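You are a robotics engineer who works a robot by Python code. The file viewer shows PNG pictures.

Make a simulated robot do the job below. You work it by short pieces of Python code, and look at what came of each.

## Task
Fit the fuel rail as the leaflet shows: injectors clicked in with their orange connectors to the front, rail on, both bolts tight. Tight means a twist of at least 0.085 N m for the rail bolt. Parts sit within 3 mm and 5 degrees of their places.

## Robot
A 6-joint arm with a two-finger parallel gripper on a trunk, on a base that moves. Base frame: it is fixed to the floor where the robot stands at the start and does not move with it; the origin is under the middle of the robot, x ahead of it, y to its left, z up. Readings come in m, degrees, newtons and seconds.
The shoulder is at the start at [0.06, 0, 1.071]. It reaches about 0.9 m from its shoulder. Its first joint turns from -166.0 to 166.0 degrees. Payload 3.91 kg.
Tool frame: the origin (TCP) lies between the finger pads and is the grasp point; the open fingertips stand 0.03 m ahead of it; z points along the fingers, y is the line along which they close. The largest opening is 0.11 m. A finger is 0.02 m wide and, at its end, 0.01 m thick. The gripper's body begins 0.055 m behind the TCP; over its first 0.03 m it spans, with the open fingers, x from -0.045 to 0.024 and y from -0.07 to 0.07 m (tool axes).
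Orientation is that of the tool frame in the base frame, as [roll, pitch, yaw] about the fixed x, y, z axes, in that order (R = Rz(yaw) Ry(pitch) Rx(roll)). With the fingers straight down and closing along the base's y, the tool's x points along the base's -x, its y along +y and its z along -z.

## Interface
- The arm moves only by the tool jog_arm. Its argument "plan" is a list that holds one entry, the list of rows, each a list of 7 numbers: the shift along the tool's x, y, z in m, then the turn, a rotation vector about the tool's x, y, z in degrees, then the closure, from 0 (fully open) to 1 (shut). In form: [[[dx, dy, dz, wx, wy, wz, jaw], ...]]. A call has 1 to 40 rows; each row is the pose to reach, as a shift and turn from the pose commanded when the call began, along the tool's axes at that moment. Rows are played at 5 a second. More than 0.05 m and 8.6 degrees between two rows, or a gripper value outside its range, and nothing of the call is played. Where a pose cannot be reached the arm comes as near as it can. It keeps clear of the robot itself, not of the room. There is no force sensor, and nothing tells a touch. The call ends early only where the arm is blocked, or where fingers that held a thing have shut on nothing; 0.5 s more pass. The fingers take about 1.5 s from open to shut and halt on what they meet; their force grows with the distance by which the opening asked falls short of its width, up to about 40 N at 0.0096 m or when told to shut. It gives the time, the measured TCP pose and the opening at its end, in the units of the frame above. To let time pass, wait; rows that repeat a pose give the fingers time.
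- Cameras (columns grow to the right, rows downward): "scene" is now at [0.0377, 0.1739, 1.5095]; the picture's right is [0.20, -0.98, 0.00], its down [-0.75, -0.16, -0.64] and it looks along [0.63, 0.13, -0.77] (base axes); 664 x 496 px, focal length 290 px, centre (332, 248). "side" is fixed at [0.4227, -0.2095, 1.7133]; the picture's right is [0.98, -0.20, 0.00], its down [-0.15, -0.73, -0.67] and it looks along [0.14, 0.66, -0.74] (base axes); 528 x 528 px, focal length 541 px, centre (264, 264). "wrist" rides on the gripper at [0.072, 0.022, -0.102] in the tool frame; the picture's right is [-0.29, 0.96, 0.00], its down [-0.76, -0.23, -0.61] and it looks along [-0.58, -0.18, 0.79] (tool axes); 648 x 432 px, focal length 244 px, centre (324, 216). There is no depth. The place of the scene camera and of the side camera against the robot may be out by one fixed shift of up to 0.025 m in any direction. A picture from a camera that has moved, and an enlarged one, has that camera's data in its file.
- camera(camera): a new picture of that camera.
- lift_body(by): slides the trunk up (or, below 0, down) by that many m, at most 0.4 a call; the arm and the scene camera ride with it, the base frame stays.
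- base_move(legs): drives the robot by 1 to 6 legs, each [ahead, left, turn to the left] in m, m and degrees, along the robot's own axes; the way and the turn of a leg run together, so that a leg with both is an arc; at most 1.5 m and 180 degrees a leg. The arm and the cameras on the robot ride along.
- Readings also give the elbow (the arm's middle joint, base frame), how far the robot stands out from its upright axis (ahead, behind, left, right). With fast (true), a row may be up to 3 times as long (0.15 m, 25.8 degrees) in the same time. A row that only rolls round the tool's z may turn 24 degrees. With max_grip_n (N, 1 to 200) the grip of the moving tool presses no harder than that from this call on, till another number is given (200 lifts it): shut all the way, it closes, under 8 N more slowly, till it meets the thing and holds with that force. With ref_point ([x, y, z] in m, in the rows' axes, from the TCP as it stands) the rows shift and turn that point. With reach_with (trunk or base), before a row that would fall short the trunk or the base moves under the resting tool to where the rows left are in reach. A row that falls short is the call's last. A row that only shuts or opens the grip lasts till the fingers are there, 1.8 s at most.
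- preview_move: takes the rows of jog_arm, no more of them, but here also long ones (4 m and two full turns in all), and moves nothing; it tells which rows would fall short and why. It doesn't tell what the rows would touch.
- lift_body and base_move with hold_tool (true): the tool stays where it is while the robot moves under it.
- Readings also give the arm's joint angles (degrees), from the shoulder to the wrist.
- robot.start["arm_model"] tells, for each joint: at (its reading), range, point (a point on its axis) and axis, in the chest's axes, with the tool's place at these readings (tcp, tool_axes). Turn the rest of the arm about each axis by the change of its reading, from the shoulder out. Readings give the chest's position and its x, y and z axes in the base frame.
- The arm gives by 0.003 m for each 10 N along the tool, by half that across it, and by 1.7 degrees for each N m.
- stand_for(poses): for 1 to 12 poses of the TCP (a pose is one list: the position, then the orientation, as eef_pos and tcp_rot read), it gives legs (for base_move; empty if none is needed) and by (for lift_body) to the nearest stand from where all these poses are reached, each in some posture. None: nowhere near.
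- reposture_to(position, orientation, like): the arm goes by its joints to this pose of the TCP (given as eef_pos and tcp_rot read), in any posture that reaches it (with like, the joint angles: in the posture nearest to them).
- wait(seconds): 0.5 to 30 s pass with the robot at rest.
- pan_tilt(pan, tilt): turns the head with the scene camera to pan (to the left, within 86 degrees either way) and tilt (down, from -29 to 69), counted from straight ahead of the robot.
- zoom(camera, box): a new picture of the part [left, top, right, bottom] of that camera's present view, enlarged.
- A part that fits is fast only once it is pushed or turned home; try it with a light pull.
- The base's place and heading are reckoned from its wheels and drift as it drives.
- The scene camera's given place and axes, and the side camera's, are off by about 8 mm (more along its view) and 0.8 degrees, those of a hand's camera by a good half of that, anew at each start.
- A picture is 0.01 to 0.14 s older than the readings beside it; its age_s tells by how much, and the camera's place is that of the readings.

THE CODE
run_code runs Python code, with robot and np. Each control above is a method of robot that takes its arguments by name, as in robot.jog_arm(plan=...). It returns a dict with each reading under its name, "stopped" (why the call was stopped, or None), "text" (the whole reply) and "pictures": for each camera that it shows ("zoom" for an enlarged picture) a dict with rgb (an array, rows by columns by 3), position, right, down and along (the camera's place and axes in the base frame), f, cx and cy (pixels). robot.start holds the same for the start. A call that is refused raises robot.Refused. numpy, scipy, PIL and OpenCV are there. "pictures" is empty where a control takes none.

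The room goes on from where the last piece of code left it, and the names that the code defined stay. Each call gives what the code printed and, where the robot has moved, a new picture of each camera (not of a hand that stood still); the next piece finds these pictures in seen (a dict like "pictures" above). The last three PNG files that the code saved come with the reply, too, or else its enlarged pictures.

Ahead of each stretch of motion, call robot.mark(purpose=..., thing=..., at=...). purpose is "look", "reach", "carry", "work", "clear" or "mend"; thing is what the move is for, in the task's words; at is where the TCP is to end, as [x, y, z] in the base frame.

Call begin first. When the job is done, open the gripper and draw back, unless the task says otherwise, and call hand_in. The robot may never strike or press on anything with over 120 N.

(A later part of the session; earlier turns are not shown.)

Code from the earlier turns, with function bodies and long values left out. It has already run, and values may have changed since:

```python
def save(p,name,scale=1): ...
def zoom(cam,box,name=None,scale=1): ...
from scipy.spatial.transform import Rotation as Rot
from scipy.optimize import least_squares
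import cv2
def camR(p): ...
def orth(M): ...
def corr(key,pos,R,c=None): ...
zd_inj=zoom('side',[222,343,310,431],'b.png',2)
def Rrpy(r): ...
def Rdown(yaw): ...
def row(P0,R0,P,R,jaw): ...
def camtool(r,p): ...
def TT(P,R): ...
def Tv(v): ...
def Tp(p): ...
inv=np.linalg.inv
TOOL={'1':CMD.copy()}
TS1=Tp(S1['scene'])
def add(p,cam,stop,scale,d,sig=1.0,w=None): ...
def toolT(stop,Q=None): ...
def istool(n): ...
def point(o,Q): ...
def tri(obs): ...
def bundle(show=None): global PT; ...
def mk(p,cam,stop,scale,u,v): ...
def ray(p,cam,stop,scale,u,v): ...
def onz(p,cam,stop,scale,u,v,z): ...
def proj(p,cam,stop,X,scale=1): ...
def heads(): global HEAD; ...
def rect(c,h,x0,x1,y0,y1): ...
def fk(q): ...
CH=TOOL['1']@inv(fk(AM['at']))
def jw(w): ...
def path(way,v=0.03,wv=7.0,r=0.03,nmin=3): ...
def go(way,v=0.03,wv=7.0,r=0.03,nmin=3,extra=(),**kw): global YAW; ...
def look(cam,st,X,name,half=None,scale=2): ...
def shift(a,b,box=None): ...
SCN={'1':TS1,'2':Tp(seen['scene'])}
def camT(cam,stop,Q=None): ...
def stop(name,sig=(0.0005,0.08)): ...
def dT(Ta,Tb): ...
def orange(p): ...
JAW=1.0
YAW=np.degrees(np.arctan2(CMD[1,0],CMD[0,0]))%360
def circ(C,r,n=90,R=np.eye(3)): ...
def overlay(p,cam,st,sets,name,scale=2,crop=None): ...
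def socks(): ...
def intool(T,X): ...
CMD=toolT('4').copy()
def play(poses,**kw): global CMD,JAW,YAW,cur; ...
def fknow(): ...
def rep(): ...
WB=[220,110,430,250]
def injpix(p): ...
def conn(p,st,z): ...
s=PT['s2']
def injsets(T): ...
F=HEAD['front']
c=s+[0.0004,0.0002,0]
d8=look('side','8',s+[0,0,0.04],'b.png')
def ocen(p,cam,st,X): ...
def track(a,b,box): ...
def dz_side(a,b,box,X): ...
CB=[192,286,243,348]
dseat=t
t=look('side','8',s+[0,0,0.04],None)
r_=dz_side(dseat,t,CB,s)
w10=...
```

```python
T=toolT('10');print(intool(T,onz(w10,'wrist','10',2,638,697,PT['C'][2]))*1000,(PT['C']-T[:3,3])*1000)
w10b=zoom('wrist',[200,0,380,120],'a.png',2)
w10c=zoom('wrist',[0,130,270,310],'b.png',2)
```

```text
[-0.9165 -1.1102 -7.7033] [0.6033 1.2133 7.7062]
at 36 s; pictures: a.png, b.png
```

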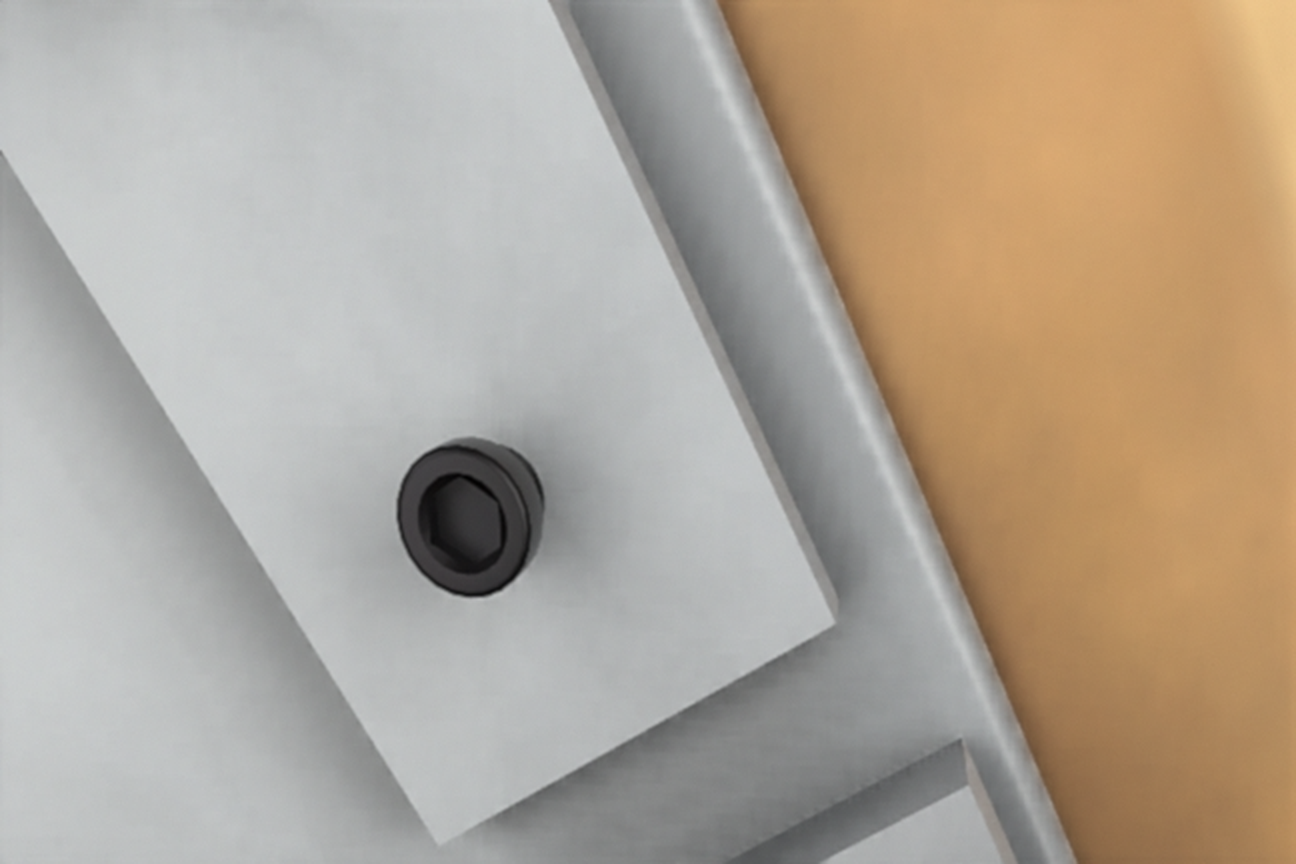

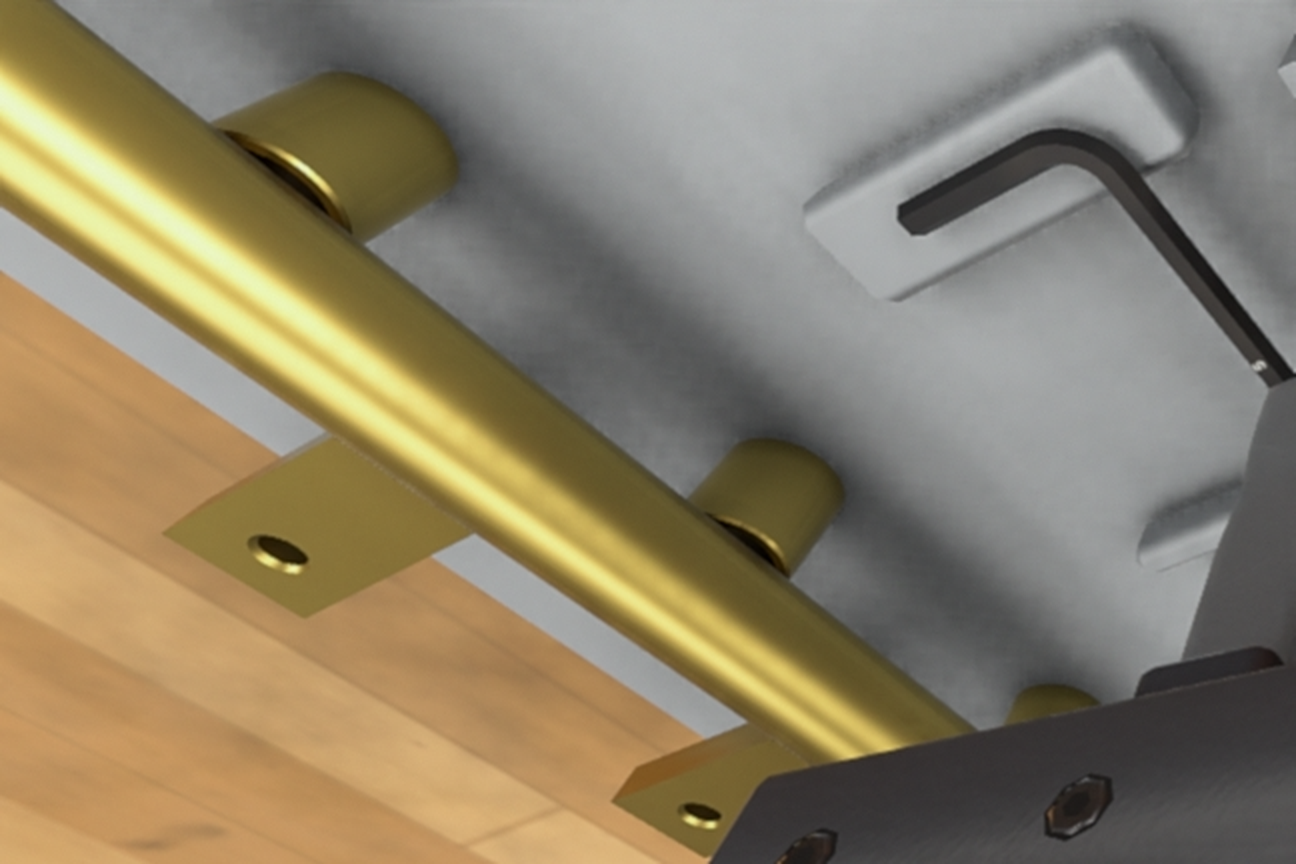

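```python
add(w10,'wrist','10',2,dict(C=(638,697),cC=(568.5,284.5),iBR=(286,213)),1.5);add(zd_inj,'side','1',2,dict(cC=(699,1032)))
add(w10b,'wrist','10',2,dict(b1=(463,522),bBL=(440,846),bFL=(836,622),iFR=(968,786)),1.5)
add(w10c,'wrist','10',2,dict(t2=(279,554),t1=(699,815)),1.5)
import io,contextlib
def qb():
    b=io.StringIO()
    with contextlib.redirect_stdout(b): bundle([])
    print([l for l in b.getvalue().splitlines() if l.startswith(('rms','res','mount'))])
qb();T=toolT('10');print(dT(T,CMD),PT['C'],PT['cC']-PT['C'],intool(T,PT['C'])*1000,intool(T,PT['cC'])*1000)
C=PT['C'];g=C+[0.0002,0.0016,0];h=268.3
go([[g[0],g[1],0.9235,h,JAW]],nmin=4)
stop('11');e=conn(zoom('wrist',WB),'11',PT['cB'][2]+0.0004);print(e)
if abs(e[0]-23)<0.7 and abs(e[1]-0.4)<0.9:
    play([(CMD,1.0)]);ref=injpix(zoom('wrist',WB))[0]
    s=PT['s3'];robot.mark(purpose='carry',thing='injector',at=[float(s[0]),float(s[1]),0.98])
    go([[g[0],g[1],0.955,YAW,1]],v=0.008)
    print(ref,injpix(zoom('wrist',WB,'a.png',1.5)))
```

```text
['rms 0.8118672956820708', 'mount [-0.91 -0.23 -7.23] [0.11 0.16 0.1 ] sd [0.11 0.35 0.47] [0.06 0.04 0.04]', 'res trFR scene 0 [-0.1166 -3.2904]', 'res A wrist 0 [1.428 2.843]', 'res B wrist 0 [1.4509 2.6955]', 'res B scene 1 [ 4.1704 -0.7892]', 'res C scene 1 [ 4.3142 -0.1696]', 'res f-+ wrist 1 [ 2.7124 -0.4315]']
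(array([-0.58, -2.25,  0.35]), array([ 0.03, -0.1 ,  0.09])) [0.5231 0.1889 0.9402] [-0.0003 -0.0229 -0.0354] [-0.869  -1.0164 -7.8703] [22.0059 -0.9913 27.5431]
t 37.6 cmd [0.5233 0.1905 0.9235] fk-cmd [-0.7  -1.97  0.38] [ 0.05 -0.1   0.24] w 0.0341 q [29.2, 37.7, 0.0, 94.7, 0.1, 47.5, -117.5]
fk-cmd (array([-0.7 , -1.97,  0.38]), array([ 0.05, -0.1 ,  0.24]))
[23.1163  0.9155 17.2558]
t 39.5 cmd [0.5233 0.1905 0.9235] fk-cmd [ 0.12 -0.91  0.44] [0.08 0.11 0.31] w 0.0199 q [29.0, 37.8, 0.0, 94.5, 0.0, 47.8, -117.3]
t 41.7 cmd [0.5233 0.1905 0.955 ] fk-cmd [-0.26 -0.5   0.7 ] [0.15 0.07 0.05] w 0.0199 q [29.0, 34.1, 0.0, 93.5, 0.1, 52.5, -117.1]
[291.7565 155.3494] (array([290.762 , 154.8003]), array([313.8504, 320.8373]))
at 42 s; pictures: scene, wrist, side, a.png
```

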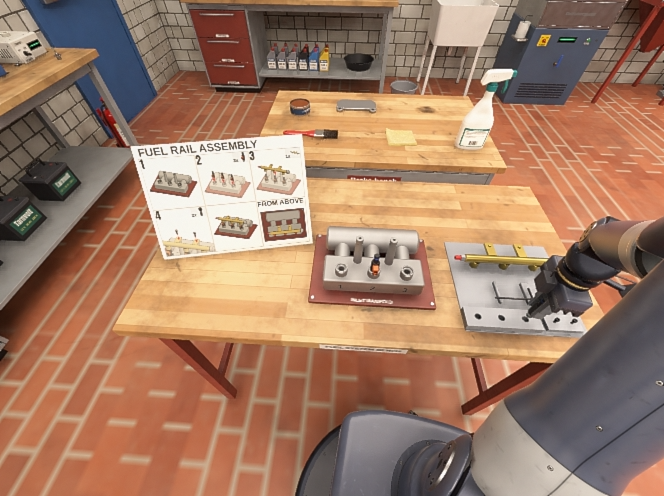

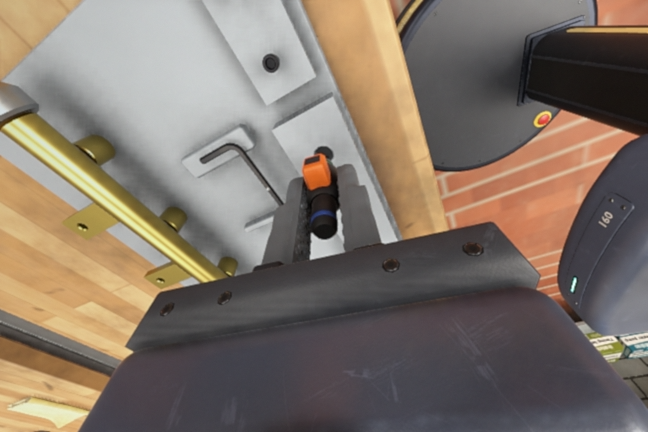

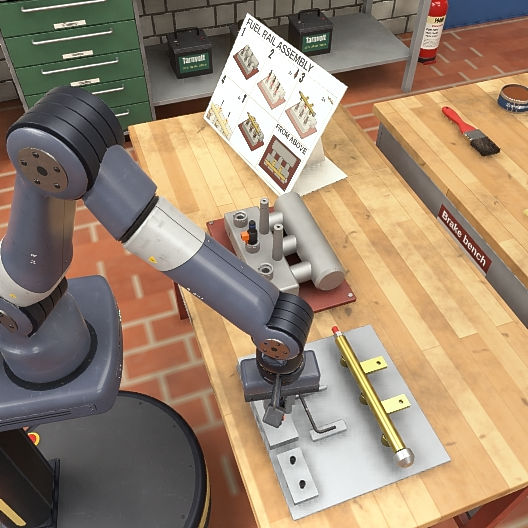

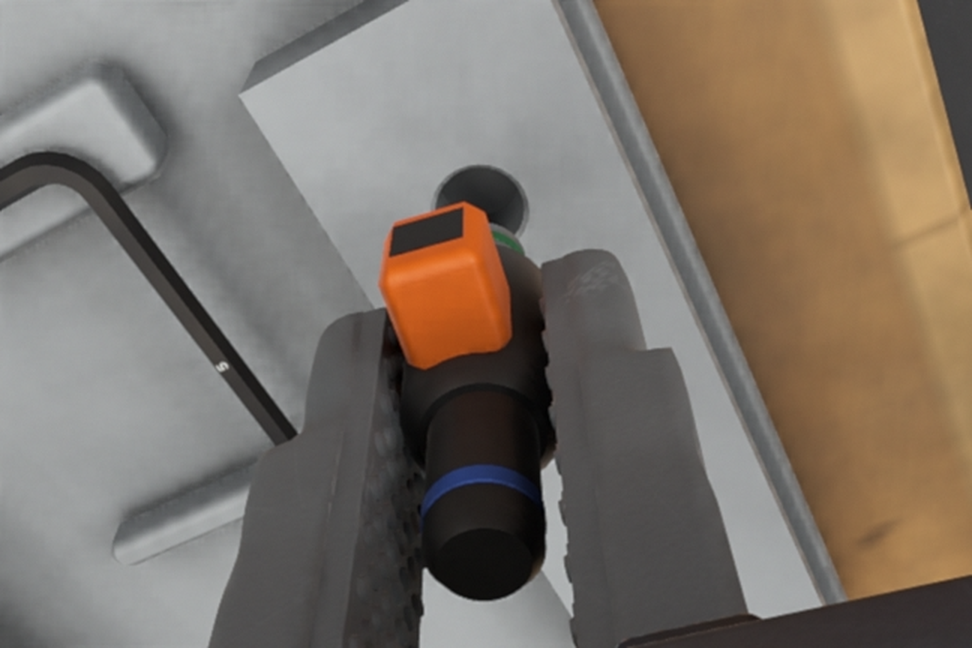

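```python
wref=zoom('wrist',WB)
p=CMD[:3,3].copy();c=s+[0.0010,0.0003,0]
go([[p[0]+0.012,p[1]+0.02,1.015,YAW-10,1],[0.56,0.38,1.035,F+18,1],[c[0],c[1],1.035,F,1],[c[0],c[1],1.006,F,1]],v=0.022,r=0.035)
stop('12')
w12=zoom('wrist',WB);print(track(wref,w12,[255,130,345,250]),track(wref,w12,[285,290,362,350]))
d12=look('side','12',s+[0,0,0.04],None)
s12=look('scene','12',s+[0,0,0.04],None)
def crop_at(p,cam,st,X,scale,w,h):
    u,v=proj(p,cam,st,X,scale);H,W=p['rgb'].shape[:2]
    u=int(np.clip(u-w/2,0,W*scale-w));v=int(np.clip(v-h/2,0,H*scale-h));return (u,v,u+w,v+h)
Ti=TT([s[0],s[1],toolT('12')[2,3]-0.0412],Rrpy([0,0,F]));X=Ti[:3,3]
overlay(w12,'wrist','12',injsets(Ti),'a.png',3,(600,200,1400,1296));overlay(d12,'side','12',injsets(Ti),'b.png',4,crop_at(d12,'side','12',X,4,700,900));overlay(s12,'scene','12',injsets(Ti),'c.png',4,crop_at(s12,'scene','12',X,4,800,800))
```

```text
t 46.4 cmd [0.5617 0.4777 1.006 ] fk-cmd [-1.17 -1.9   2.87] [-0.07 -0.09 -0.06] w 0.0199 q [-10.8, 27.8, 0.0, 92.1, -0.1, 60.0, 2.7]
fk-cmd (array([-1.17, -1.9 ,  2.87]), array([-0.07, -0.09, -0.06]))
(array([0.1392, 0.2741]), np.float32(0.9164833)) (array([0.1779, 0.1442]), np.float32(0.9712104))
at 46 s; pictures: scene, wrist, side, a.png, b.png, c.png
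```

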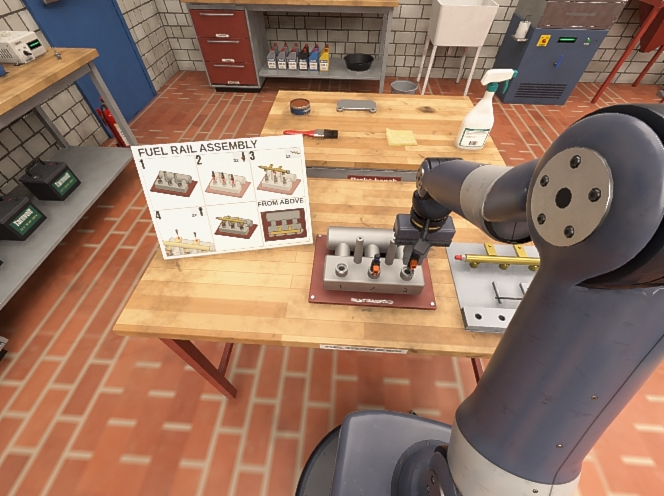

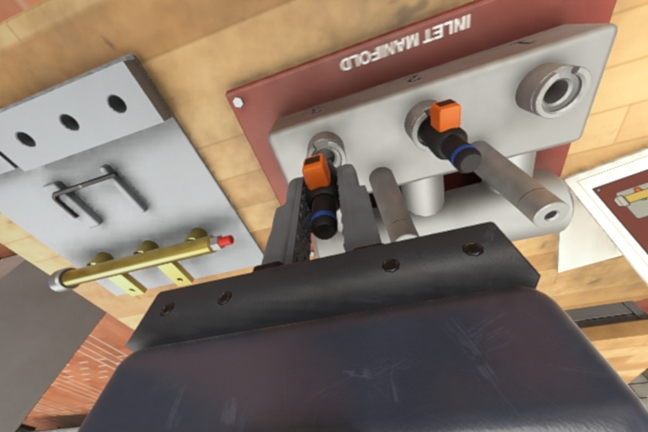

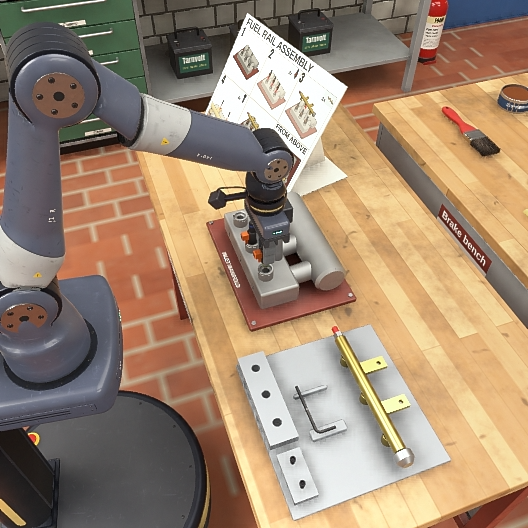

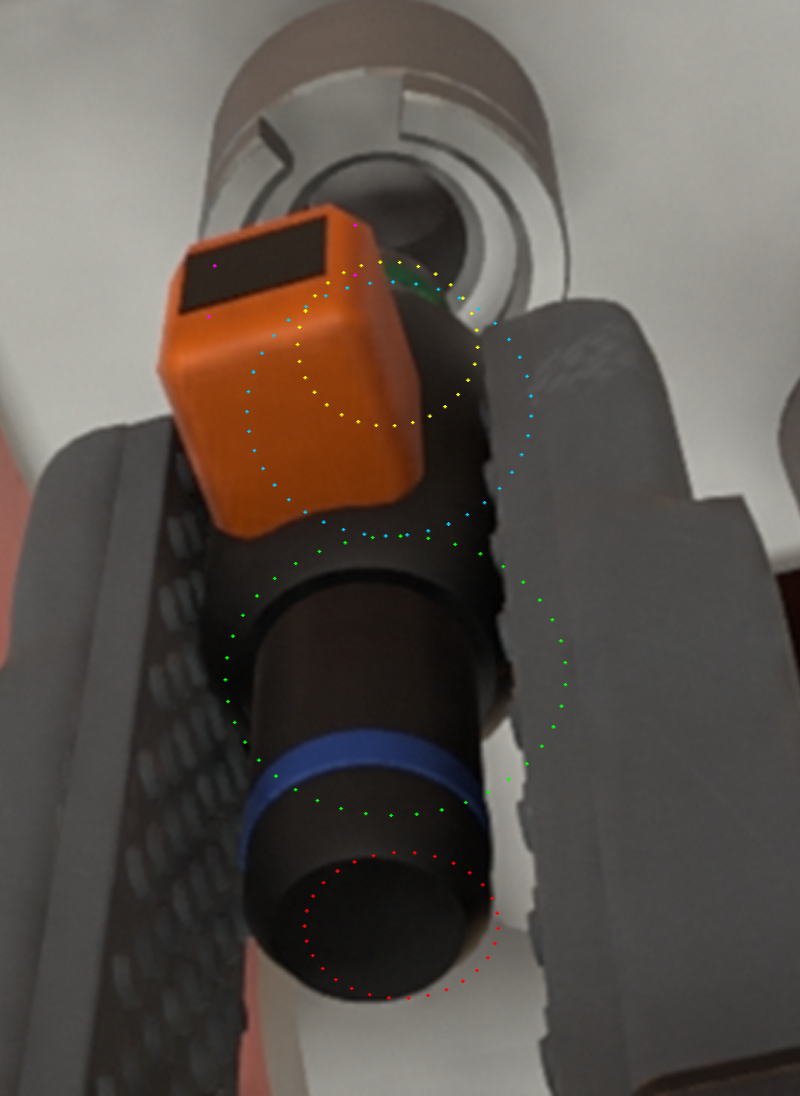

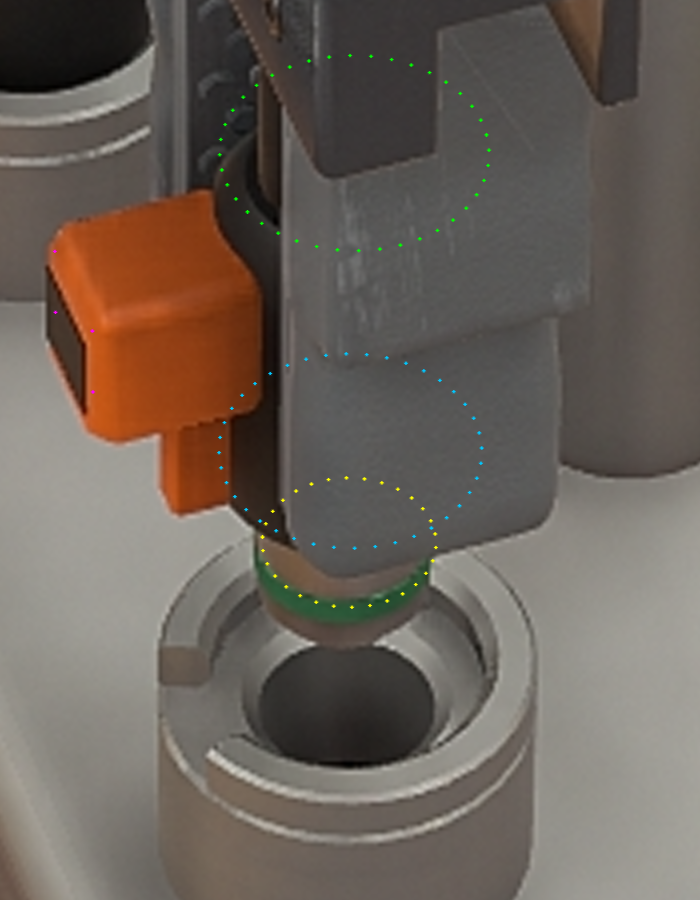

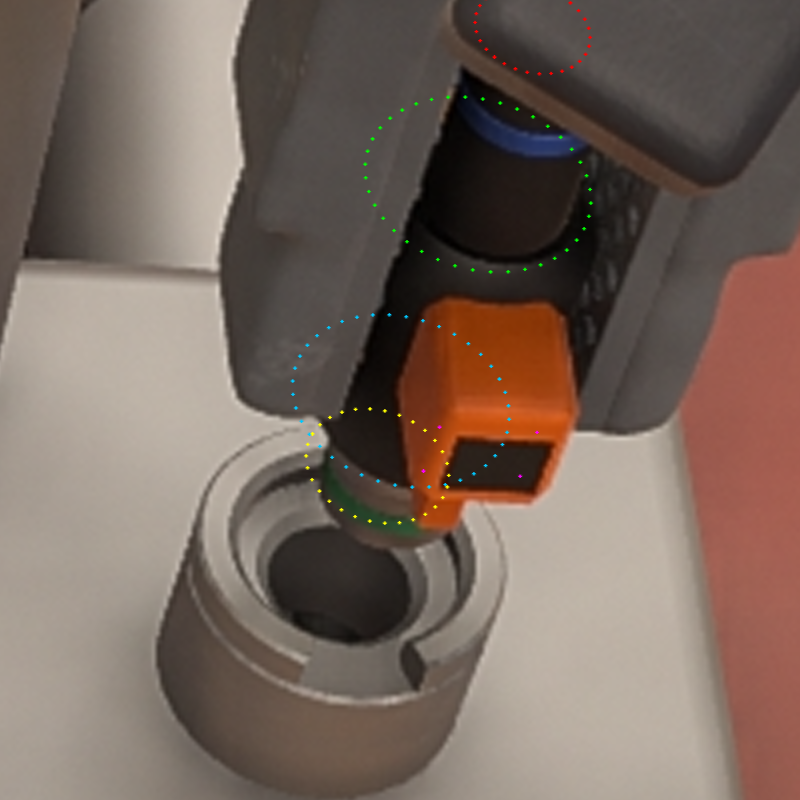

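```python
c=c+[0.0003,0.0008,0]
go([[c[0],c[1],0.998,F,1]],nmin=4)
def err(tgt,inhand=(0,0,0.03)):
    T=fknow();return (T@np.append(inhand,1))[:2]-np.array(tgt)[:2]
e=err(s,(0.0006,0,0.055));print('nozzle off',e*1000)
```

```text
t 47.6 cmd [0.562  0.4785 0.998 ] fk-cmd [-0.47 -1.21  1.36] [-0.17 -0.01 -0.  ] w 0.0199 q [-11.0, 28.9, 0.0, 92.4, -0.2, 58.7, 2.9]
nozzle off [ 0.2506 -0.3598]
at 48 s; pictures: scene, wrist, side
```

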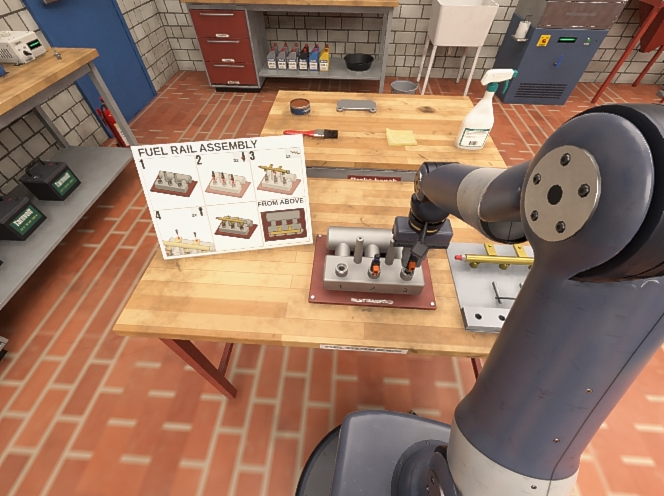

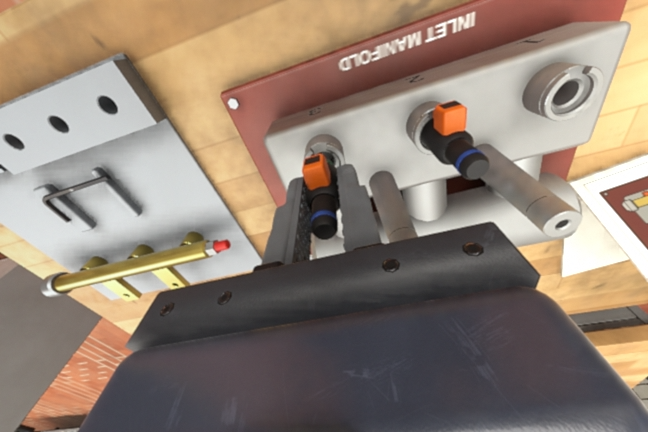

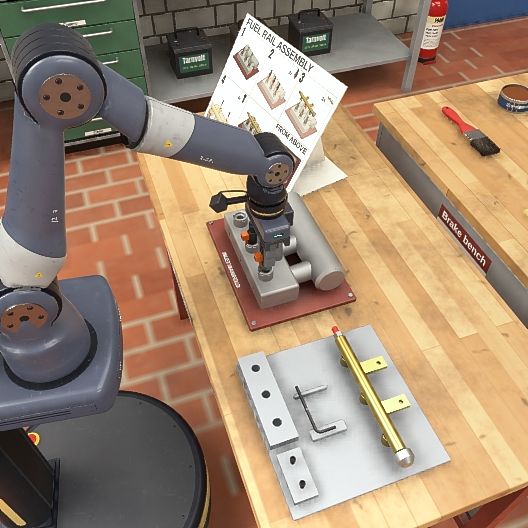

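```python
robot.mark(purpose='work',thing='injector',at=[float(s[0]),float(s[1]),0.979])
c=c+[-0.0001,0,0]
go([[c[0],c[1],0.9732,F,1]],v=0.005)
stop('13');dseat=look('side','13',s+[0,0,0.04],'a.png');print(track(wref,zoom('wrist',WB),[255,130,345,250]))
if TOOL['13'][2,3]<0.9805:
    go([[c[0],c[1],0.982,F,1]],nmin=3)
    t=look('side','13',s+[0,0,0.04],None);print('dz',dz_side(dseat,t,[185,290,240,350],s),track(wref,zoom('wrist',WB),[255,130,345,250]))
look('scene','13',s+[0,0,0.02],'b.png');
```

```text
t 49.1 cmd [0.5619 0.4785 0.9732] fk-cmd [-0.54 -1.06  5.71] [-0.05 -0.13 -0.06] w 0.0199 q [-11.0, 31.0, 0.0, 93.6, -0.1, 55.3, 2.9]
fk-cmd (array([-0.54, -1.06,  5.71]), array([-0.05, -0.13, -0.06]))
(array([-0.3081,  0.0872]), np.float32(0.8408856))
t 49.9 cmd [0.5619 0.4785 0.982 ] fk-cmd [-1.09 -0.95 -3.06] [-0.09  0.04 -0.05] w 0.0199 q [-11.0, 30.7, 0.0, 93.8, -0.1, 55.5, 2.9]
dz (0.04, 0.03, 0.99) (array([-0.2337,  0.078 ]), np.float32(0.8419083))
at 50 s; pictures: scene, wrist, side, a.png, b.png
```

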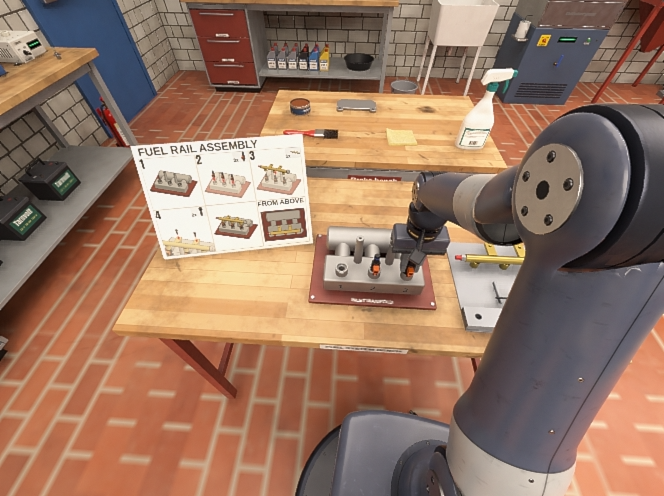

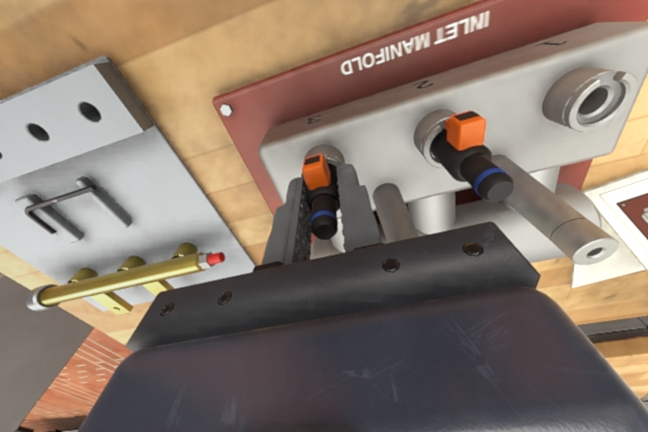

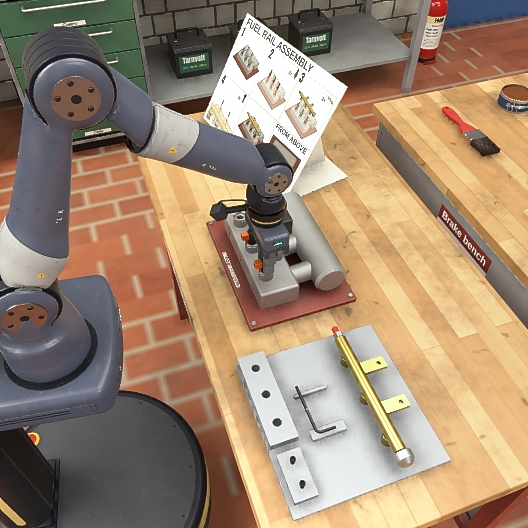

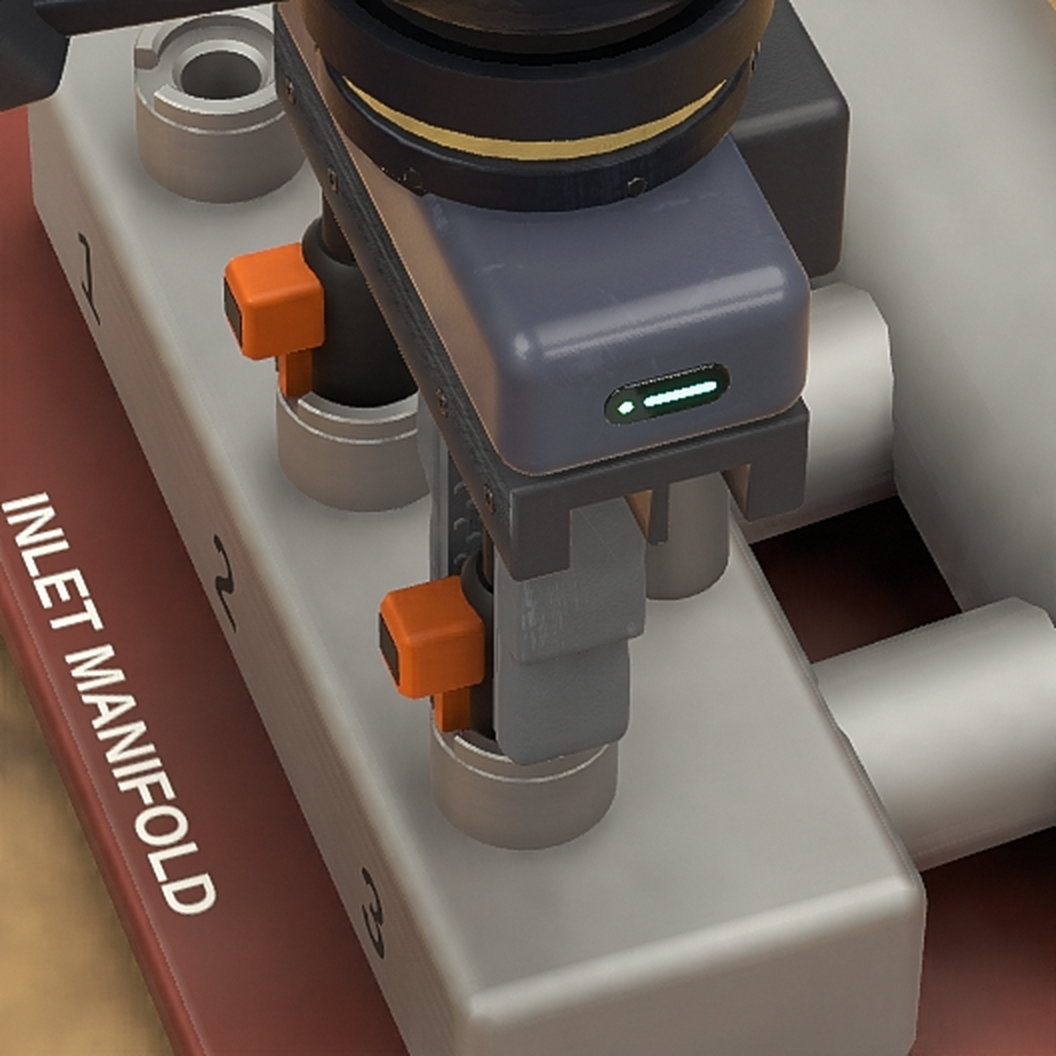

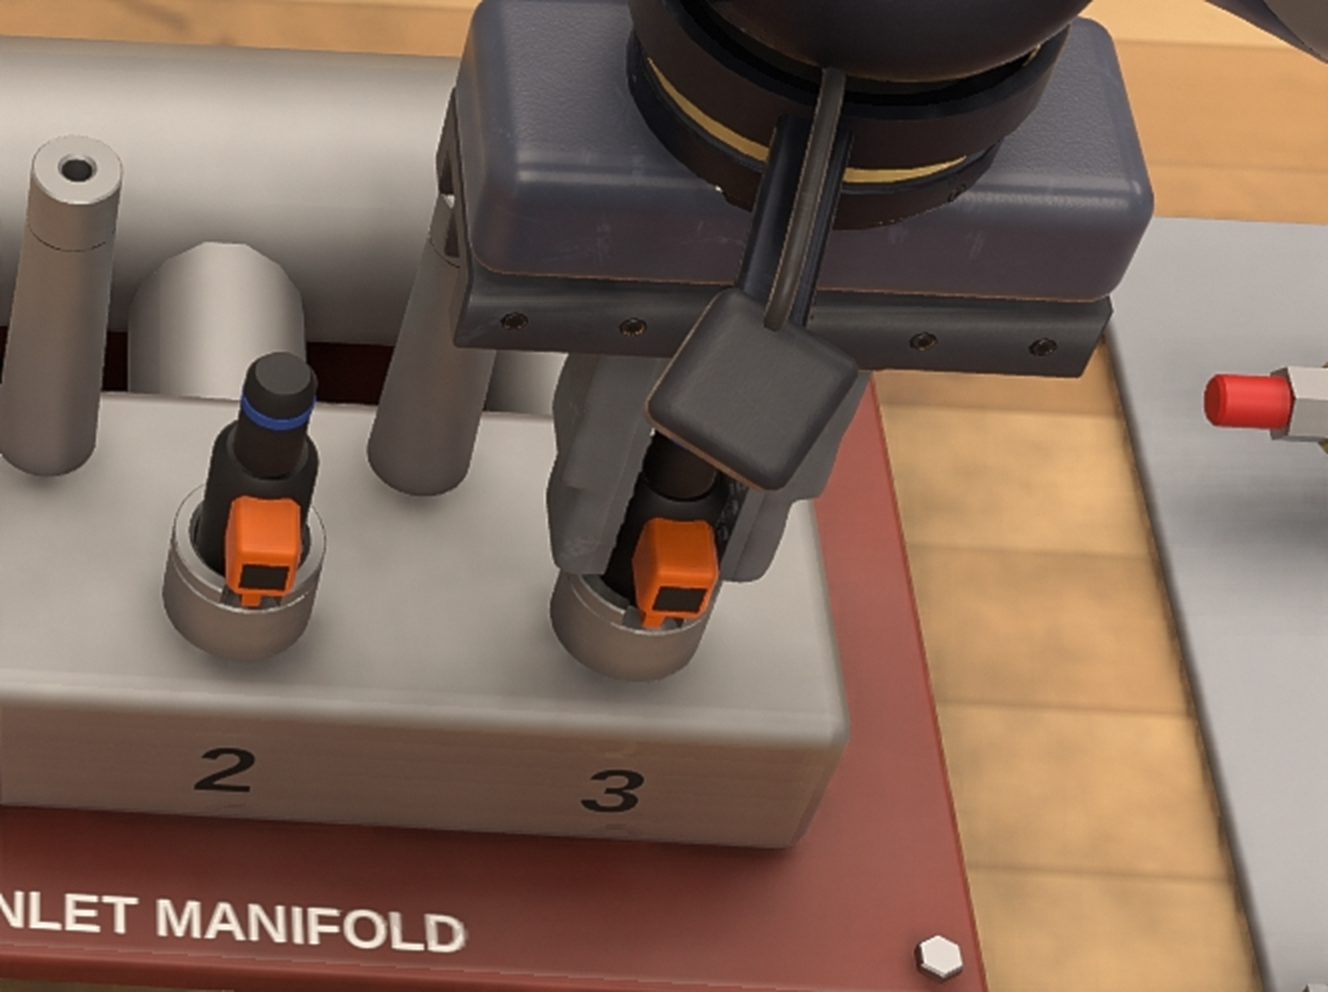

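```python
robot.mark(purpose='clear',thing='injector',at=[0.50,0.43,1.065])
play([(TT([c[0],c[1],0.980],Rdown(F)),jw(0.036))])
go([[c[0],c[1],1.06,F,jw(0.055)],[0.50,0.43,1.065,165,jw(0.055)]],v=0.028,r=0.025)
stop('14');fin23=look('side','14',PT['s2']+[0,0,0.03],None);fin23s=look('scene','14',PT['s2']+[0,0,0.03],None)
robot.mark(purpose='mend',thing='fallen injector',at=[0.28,0.24,1.065])
cur=robot.base_move(legs=[[-0.22,-0.19,0]]);print(cur['text'])
CMD=fknow();stop('15')
zf=look('scene','15',np.array([0.452,0.24,0.01]),'a.png')
```

```text
t 50.6 cmd [0.5619 0.4785 0.98  ] fk-cmd [-1.53 -0.67  0.85] [-0.16 -0.01  0.01] w 0.0361 q [-11.1, 30.6, 0.0, 93.7, -0.2, 55.7, 3.0]
t 52.8 cmd [0.5   0.43  1.065] fk-cmd [-0.91 -0.91  0.83] [0.19 0.03 0.03] w 0.0543 q [-5.1, 13.6, 0.0, 99.9, 0.2, 66.5, 20.3]
fk-cmd (array([-0.91, -0.91,  0.83]), array([0.19, 0.03, 0.03]))
t: 54.9
eef_pos: [0.2845, 0.2419, 1.065]
tcp_rot: [179.8, -0.1, 165.4]
width: 0.0543
joint angles: [-5.1, 13.6, 0.0, 99.9, 0.2, 66.5, 20.3]
elbow: [-0.0119, 0.211, 1.4312]
trunk travel left (down, up): [-0.511, 0.079]
robot x, y, heading: [-0.129, 0.2056, 0.5]
stands out: [0.46, 0.296, 0.296, 0.296]
chest position: [-0.127, 0.2055, 1.071]
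chest axes: [[1.0, 0.0095, -0.0006], [-0.0095, 1.0, -0.0007], [0.0005, 0.0007, 1.0]]
head pan, tilt: [11.7, 50.3]
fk-cmd (array([0., 0., 0.]), array([0., 0., 0.]))
at 55 s; pictures: scene, wrist, side, a.png
```

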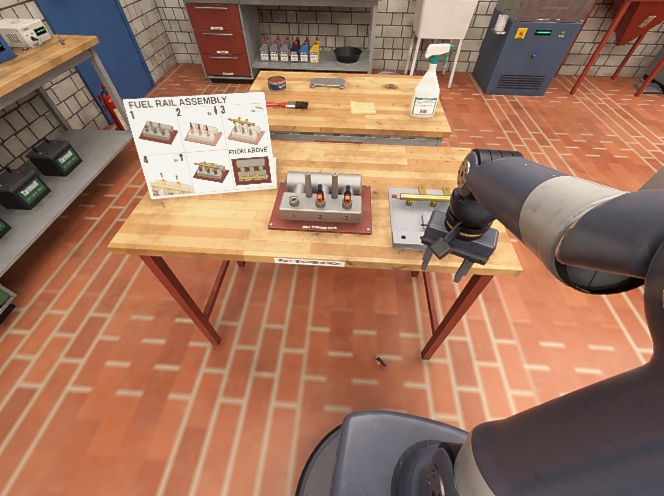

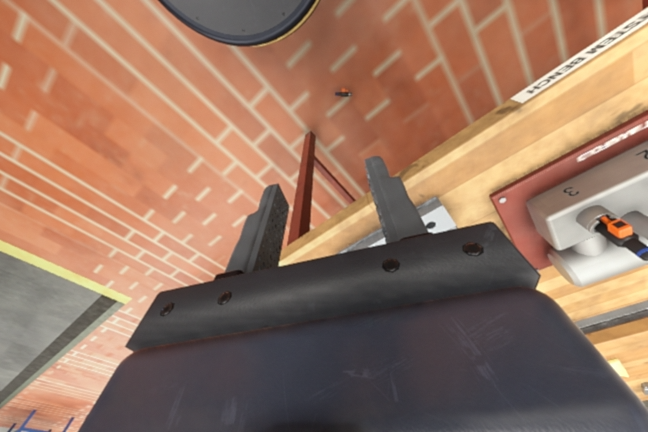

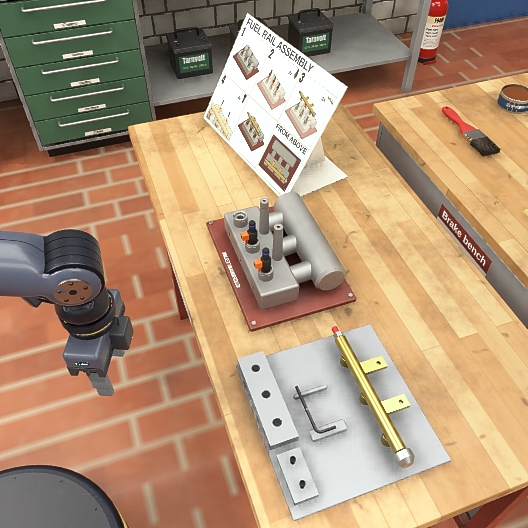

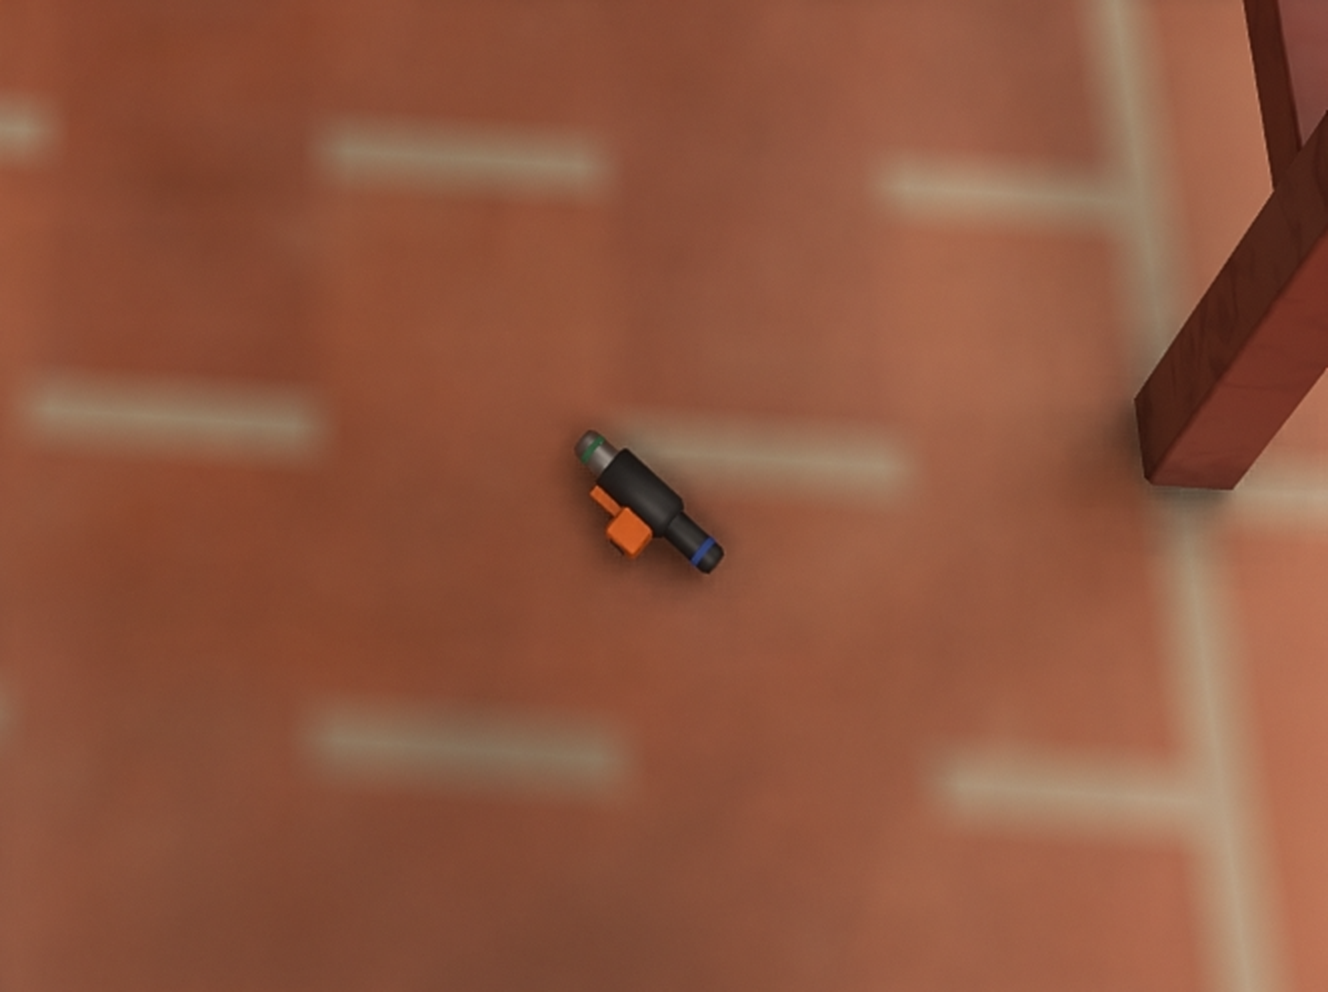

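```python
gr=onz(zf,'scene','15',2,592,449,0.0105);bl=onz(zf,'scene','15',2,703,553,0.0105)
def injframe(gr,bl):
    u=bl-gr;print('len',np.linalg.norm(u));u/=np.linalg.norm(u);a=np.array([0,0,-1.]);cdir=np.cross(a,u)
    return TT((gr+bl)/2-u*0.0195,np.array([cdir,a,u]).T)
TI=injframe(gr,bl);print(TI)
k=np.sqrt(.5)
zt=np.array([0,k,-k]);xt=np.array([0,-k,-k]);GI=TT(np.array([0.0063,0.0005,0.017])-0.03*zt,np.array([xt,np.cross(zt,xt),zt]).T)
G=TI@GI;print(G)
def ik(T,q0,base=None):
    base=Tp(robot.camera(camera='scene')['pictures']['scene'])@inv(TS1)@CH if base is None else base
    I=[0,1,3,4,5,6]
    def full(x):
        q=np.zeros(7);q[I]=x;return q
    def res(x):
        E=inv(T)@base@fk(full(x));return np.r_[E[:3,3]*10,Rot.from_matrix(E[:3,:3]).as_rotvec()]
    r=least_squares(res,np.array(q0,float)[I]);return np.round(full(r.x),1),round(r.cost,6)
base=Tv([0,0,-0.5,0,0,0])@SCN['15']@inv(TS1)@CH
print(ik(G,[10,90,0,60,-40,60,120],base))
def rpy(T): return [float(v) for v in Rot.from_matrix(T[:3,:3]).as_euler('xyz',degrees=True)]
print(robot.stand_for(poses=[[*map(float,G[:3,3]),*rpy(G)]])['text'])
TS=TT(PT['s1']-[0,0,0.004],Rrpy([0,0,F]))@GI;print(TS)
print(ik(TS,[-45,40,0,80,40,90,100],CH))
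```

```text
len 0.06101296544443112
[[-0.8383  0.     -0.5451  0.4594]
 [ 0.5451  0.     -0.8383  0.2623]
 [ 0.     -1.      0.      0.0105]
 [ 0.      0.      0.      1.    ]]
[[ 0.3855  0.8383  0.3855  0.4333]
 [ 0.5928 -0.5451  0.5928  0.2337]
 [ 0.7071  0.     -0.7071  0.0312]
 [ 0.      0.      0.      1.    ]]
(array([ 13. , 105.1,   0. ,  57.2,  91.9,  41.5,  25.3]), np.float64(0.0))
legs: [[0.075, 0.0, 0.0]]
by: -0.5
[[-0.1047  0.989   0.1047  0.5277]
 [ 0.6993  0.1481 -0.6993  0.6548]
 [-0.7071  0.     -0.7071  0.9766]
 [ 0.      0.      0.      1.    ]]
(array([-48. ,  51.7,   0. ,  69.4, -32.9,  91.3, 138.9]), np.float64(0.0))
at 55 s; pictures: scene, wrist, side
```

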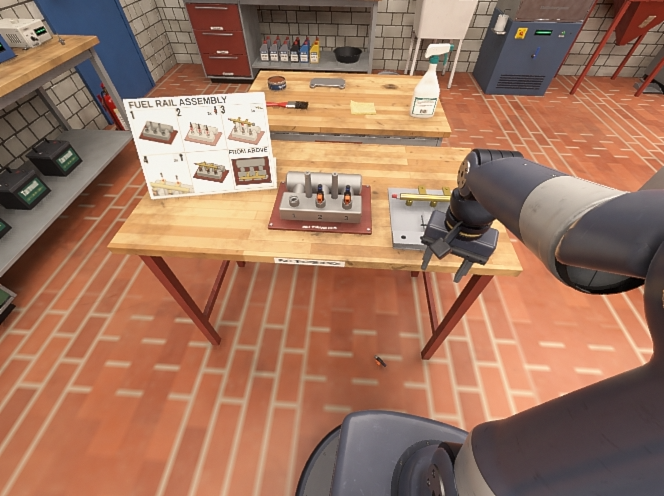

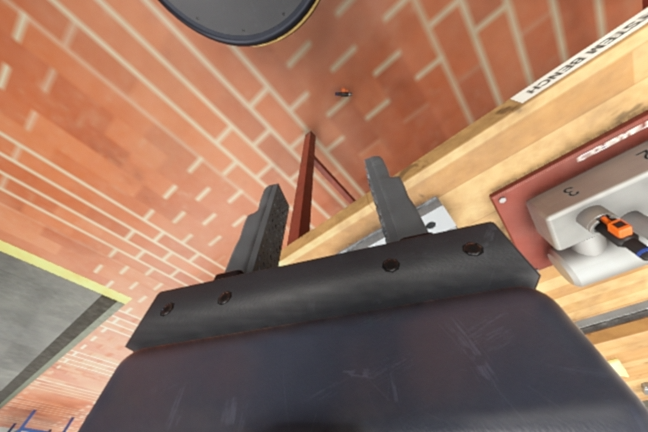

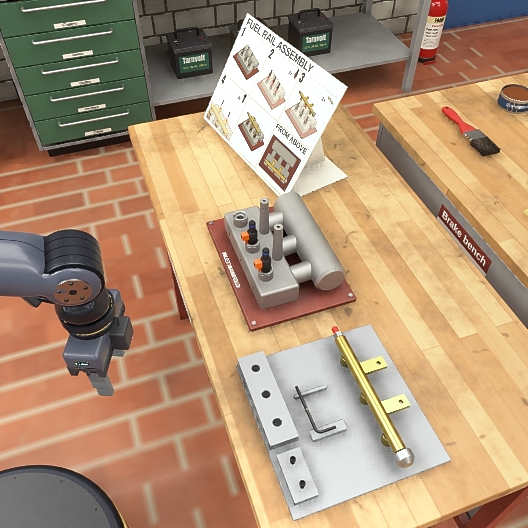

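```python
robot.mark(purpose='mend',thing='fallen injector',at=[float(v) for v in G[:3,3]])
cur=robot.lift_body(by=-0.4);print(cur['stopped'])
cur=robot.lift_body(by=-0.1);print(cur['text'])
CMD=fknow();stop('16')
zf=look('scene','16',TI[:3,3],'a.png');wf=look('wrist','16',TI[:3,3],'b.png')
from scipy.spatial.transform import Slerp
def path6(way,v=0.03,wv=7.0,r=0.04,nmin=3):
    """way: list of (T,jaw)"""
    Ts=[CMD]+[w[0] for w in way];js=[JAW]+[w[1] for w in way]
    W=np.array([[*T[:3,3],i,j] for i,(T,j) in enumerate(zip(Ts,js))],float)
    sl=Slerp(np.arange(len(Ts)),Rot.from_matrix([T[:3,:3] for T in Ts]))
    pts=[W[0]]
    for i in range(1,len(W)-1):
        la=np.linalg.norm(W[i,:3]-W[i-1,:3]);lb=np.linalg.norm(W[i+1,:3]-W[i,:3])
        a=W[i]+(W[i-1]-W[i])*min(.5,r/max(la,1e-6));b=W[i]+(W[i+1]-W[i])*min(.5,r/max(lb,1e-6))
        pts+=[(1-t)**2*a+2*t*(1-t)*W[i]+t*t*b for t in np.linspace(0,1,15)]
    pts=np.array(pts+[W[-1]]);pts[:,3]=np.clip(pts[:,3],0,len(Ts)-1);Rs=sl(pts[:,3])
    ang=np.degrees((Rs[:-1].inv()*Rs[1:]).magnitude())
    c=np.concatenate([[0],np.cumsum(np.maximum(np.maximum(np.linalg.norm(np.diff(pts[:,:3],axis=0),axis=1)/v,ang/wv),1e-9))])
    n=max(nmin,int(np.ceil(c[-1]+2)));k=np.arange(n);sp=np.minimum(1,np.minimum(k+1,n-k)/3);s=np.cumsum(sp)/sp.sum()*c[-1]
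    Q=np.stack([np.interp(s,c,pts[:,j]) for j in range(5)],1)
    return [(TT(q[:3],sl(min(q[3],len(Ts)-1)).as_matrix()),float(q[4])) for q in Q]
def up(T,d):
    T=T.copy();T[:3,3]+=np.array(d) if np.ndim(d) else [0,0,d];return T
def check(P,show=3):
    rows=[[float(v) for v in row(CMD[:3,3],CMD[:3,:3],T[:3,3],T[:3,:3],min(1,max(0,j)))] for T,j in P]
    print(len(P),robot.preview_move(plan=[rows])['text'])
    base=Tp(robot.camera(camera='scene')['pictures']['scene'])@inv(TS1)@CH;q=cur['joint angles']
    for i,(T,j) in enumerate(P):
        q,cst=ik(T,q,base)
        if i%show==0 or i==len(P)-1: print(i,T[:3,3],q,cst)
P=path6([(up(G,0.13),jw(0.055)),(up(G,0.055),jw(0.055))]);check(P,2)
```

```text
None
t: 62.0
eef_pos: [0.2843, 0.2406, 0.5655]
tcp_rot: [179.8, -0.1, 165.3]
width: 0.0543
joint angles: [-5.1, 13.6, 0.0, 99.8, 0.2, 66.6, 20.3]
elbow: [-0.013, 0.2116, 0.9364]
trunk travel left (down, up): [-0.011, 0.579]
robot x, y, heading: [-0.129, 0.2056, 0.5]
stands out: [0.459, 0.296, 0.296, 0.296]
chest position: [-0.1277, 0.2057, 0.5706]
chest axes: [[1.0, 0.0094, -0.0004], [-0.0094, 1.0, -0.0005], [0.0004, 0.0005, 1.0]]
head pan, tilt: [11.7, 50.3]
fk-cmd (array([0., 0., 0.]), array([0., 0., 0.]))
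22 every row is in reach
0 [0.2859 0.2405 0.5582] [-4.5 14.8  0.  99.9  1.3 65.6 21.2] 0.0
2 [0.3007 0.2398 0.5183] [ -1.4  21.1   0.  100.1   7.1  60.4  25.2] 0.0
4 [0.3185 0.239  0.4705] [ 1.9 29.   0.  99.7 15.  54.5 28.4] 0.0
6 [0.3362 0.2382 0.4227] [ 4.9 37.2  0.  98.6 24.3 49.2 29.9] 0.0
8 [0.354  0.2374 0.3749] [ 7.5 45.7  0.  96.8 35.1 44.8 29.8] 0.0
10 [0.3717 0.2366 0.3271] [ 9.7 54.3  0.  94.1 47.4 41.8 28.2] 0.0
12 [0.3895 0.2358 0.2793] [11.3 63.1  0.  90.6 60.6 40.3 26.1] 0.0
14 [0.4072 0.2349 0.2315] [12.4 71.8  0.  86.2 73.9 40.1 24.6] 0.0
16 [0.4233 0.2342 0.1875] [13.  79.9  0.  81.5 86.6 40.9 24.4] 0.0
18 [0.4323 0.2338 0.1441] [13.  87.2  0.  75.8 92.7 41.5 24.4] 0.0
20 [0.4333 0.2337 0.0959] [13.  94.7  0.  68.7 93.1 41.5 23.8] 0.0
21 [0.4333 0.2337 0.0862] [13.  96.2  0.  67.1 93.1 41.5 23.9] 0.0
at 62 s; pictures: scene, wrist, side, a.png, b.png
```

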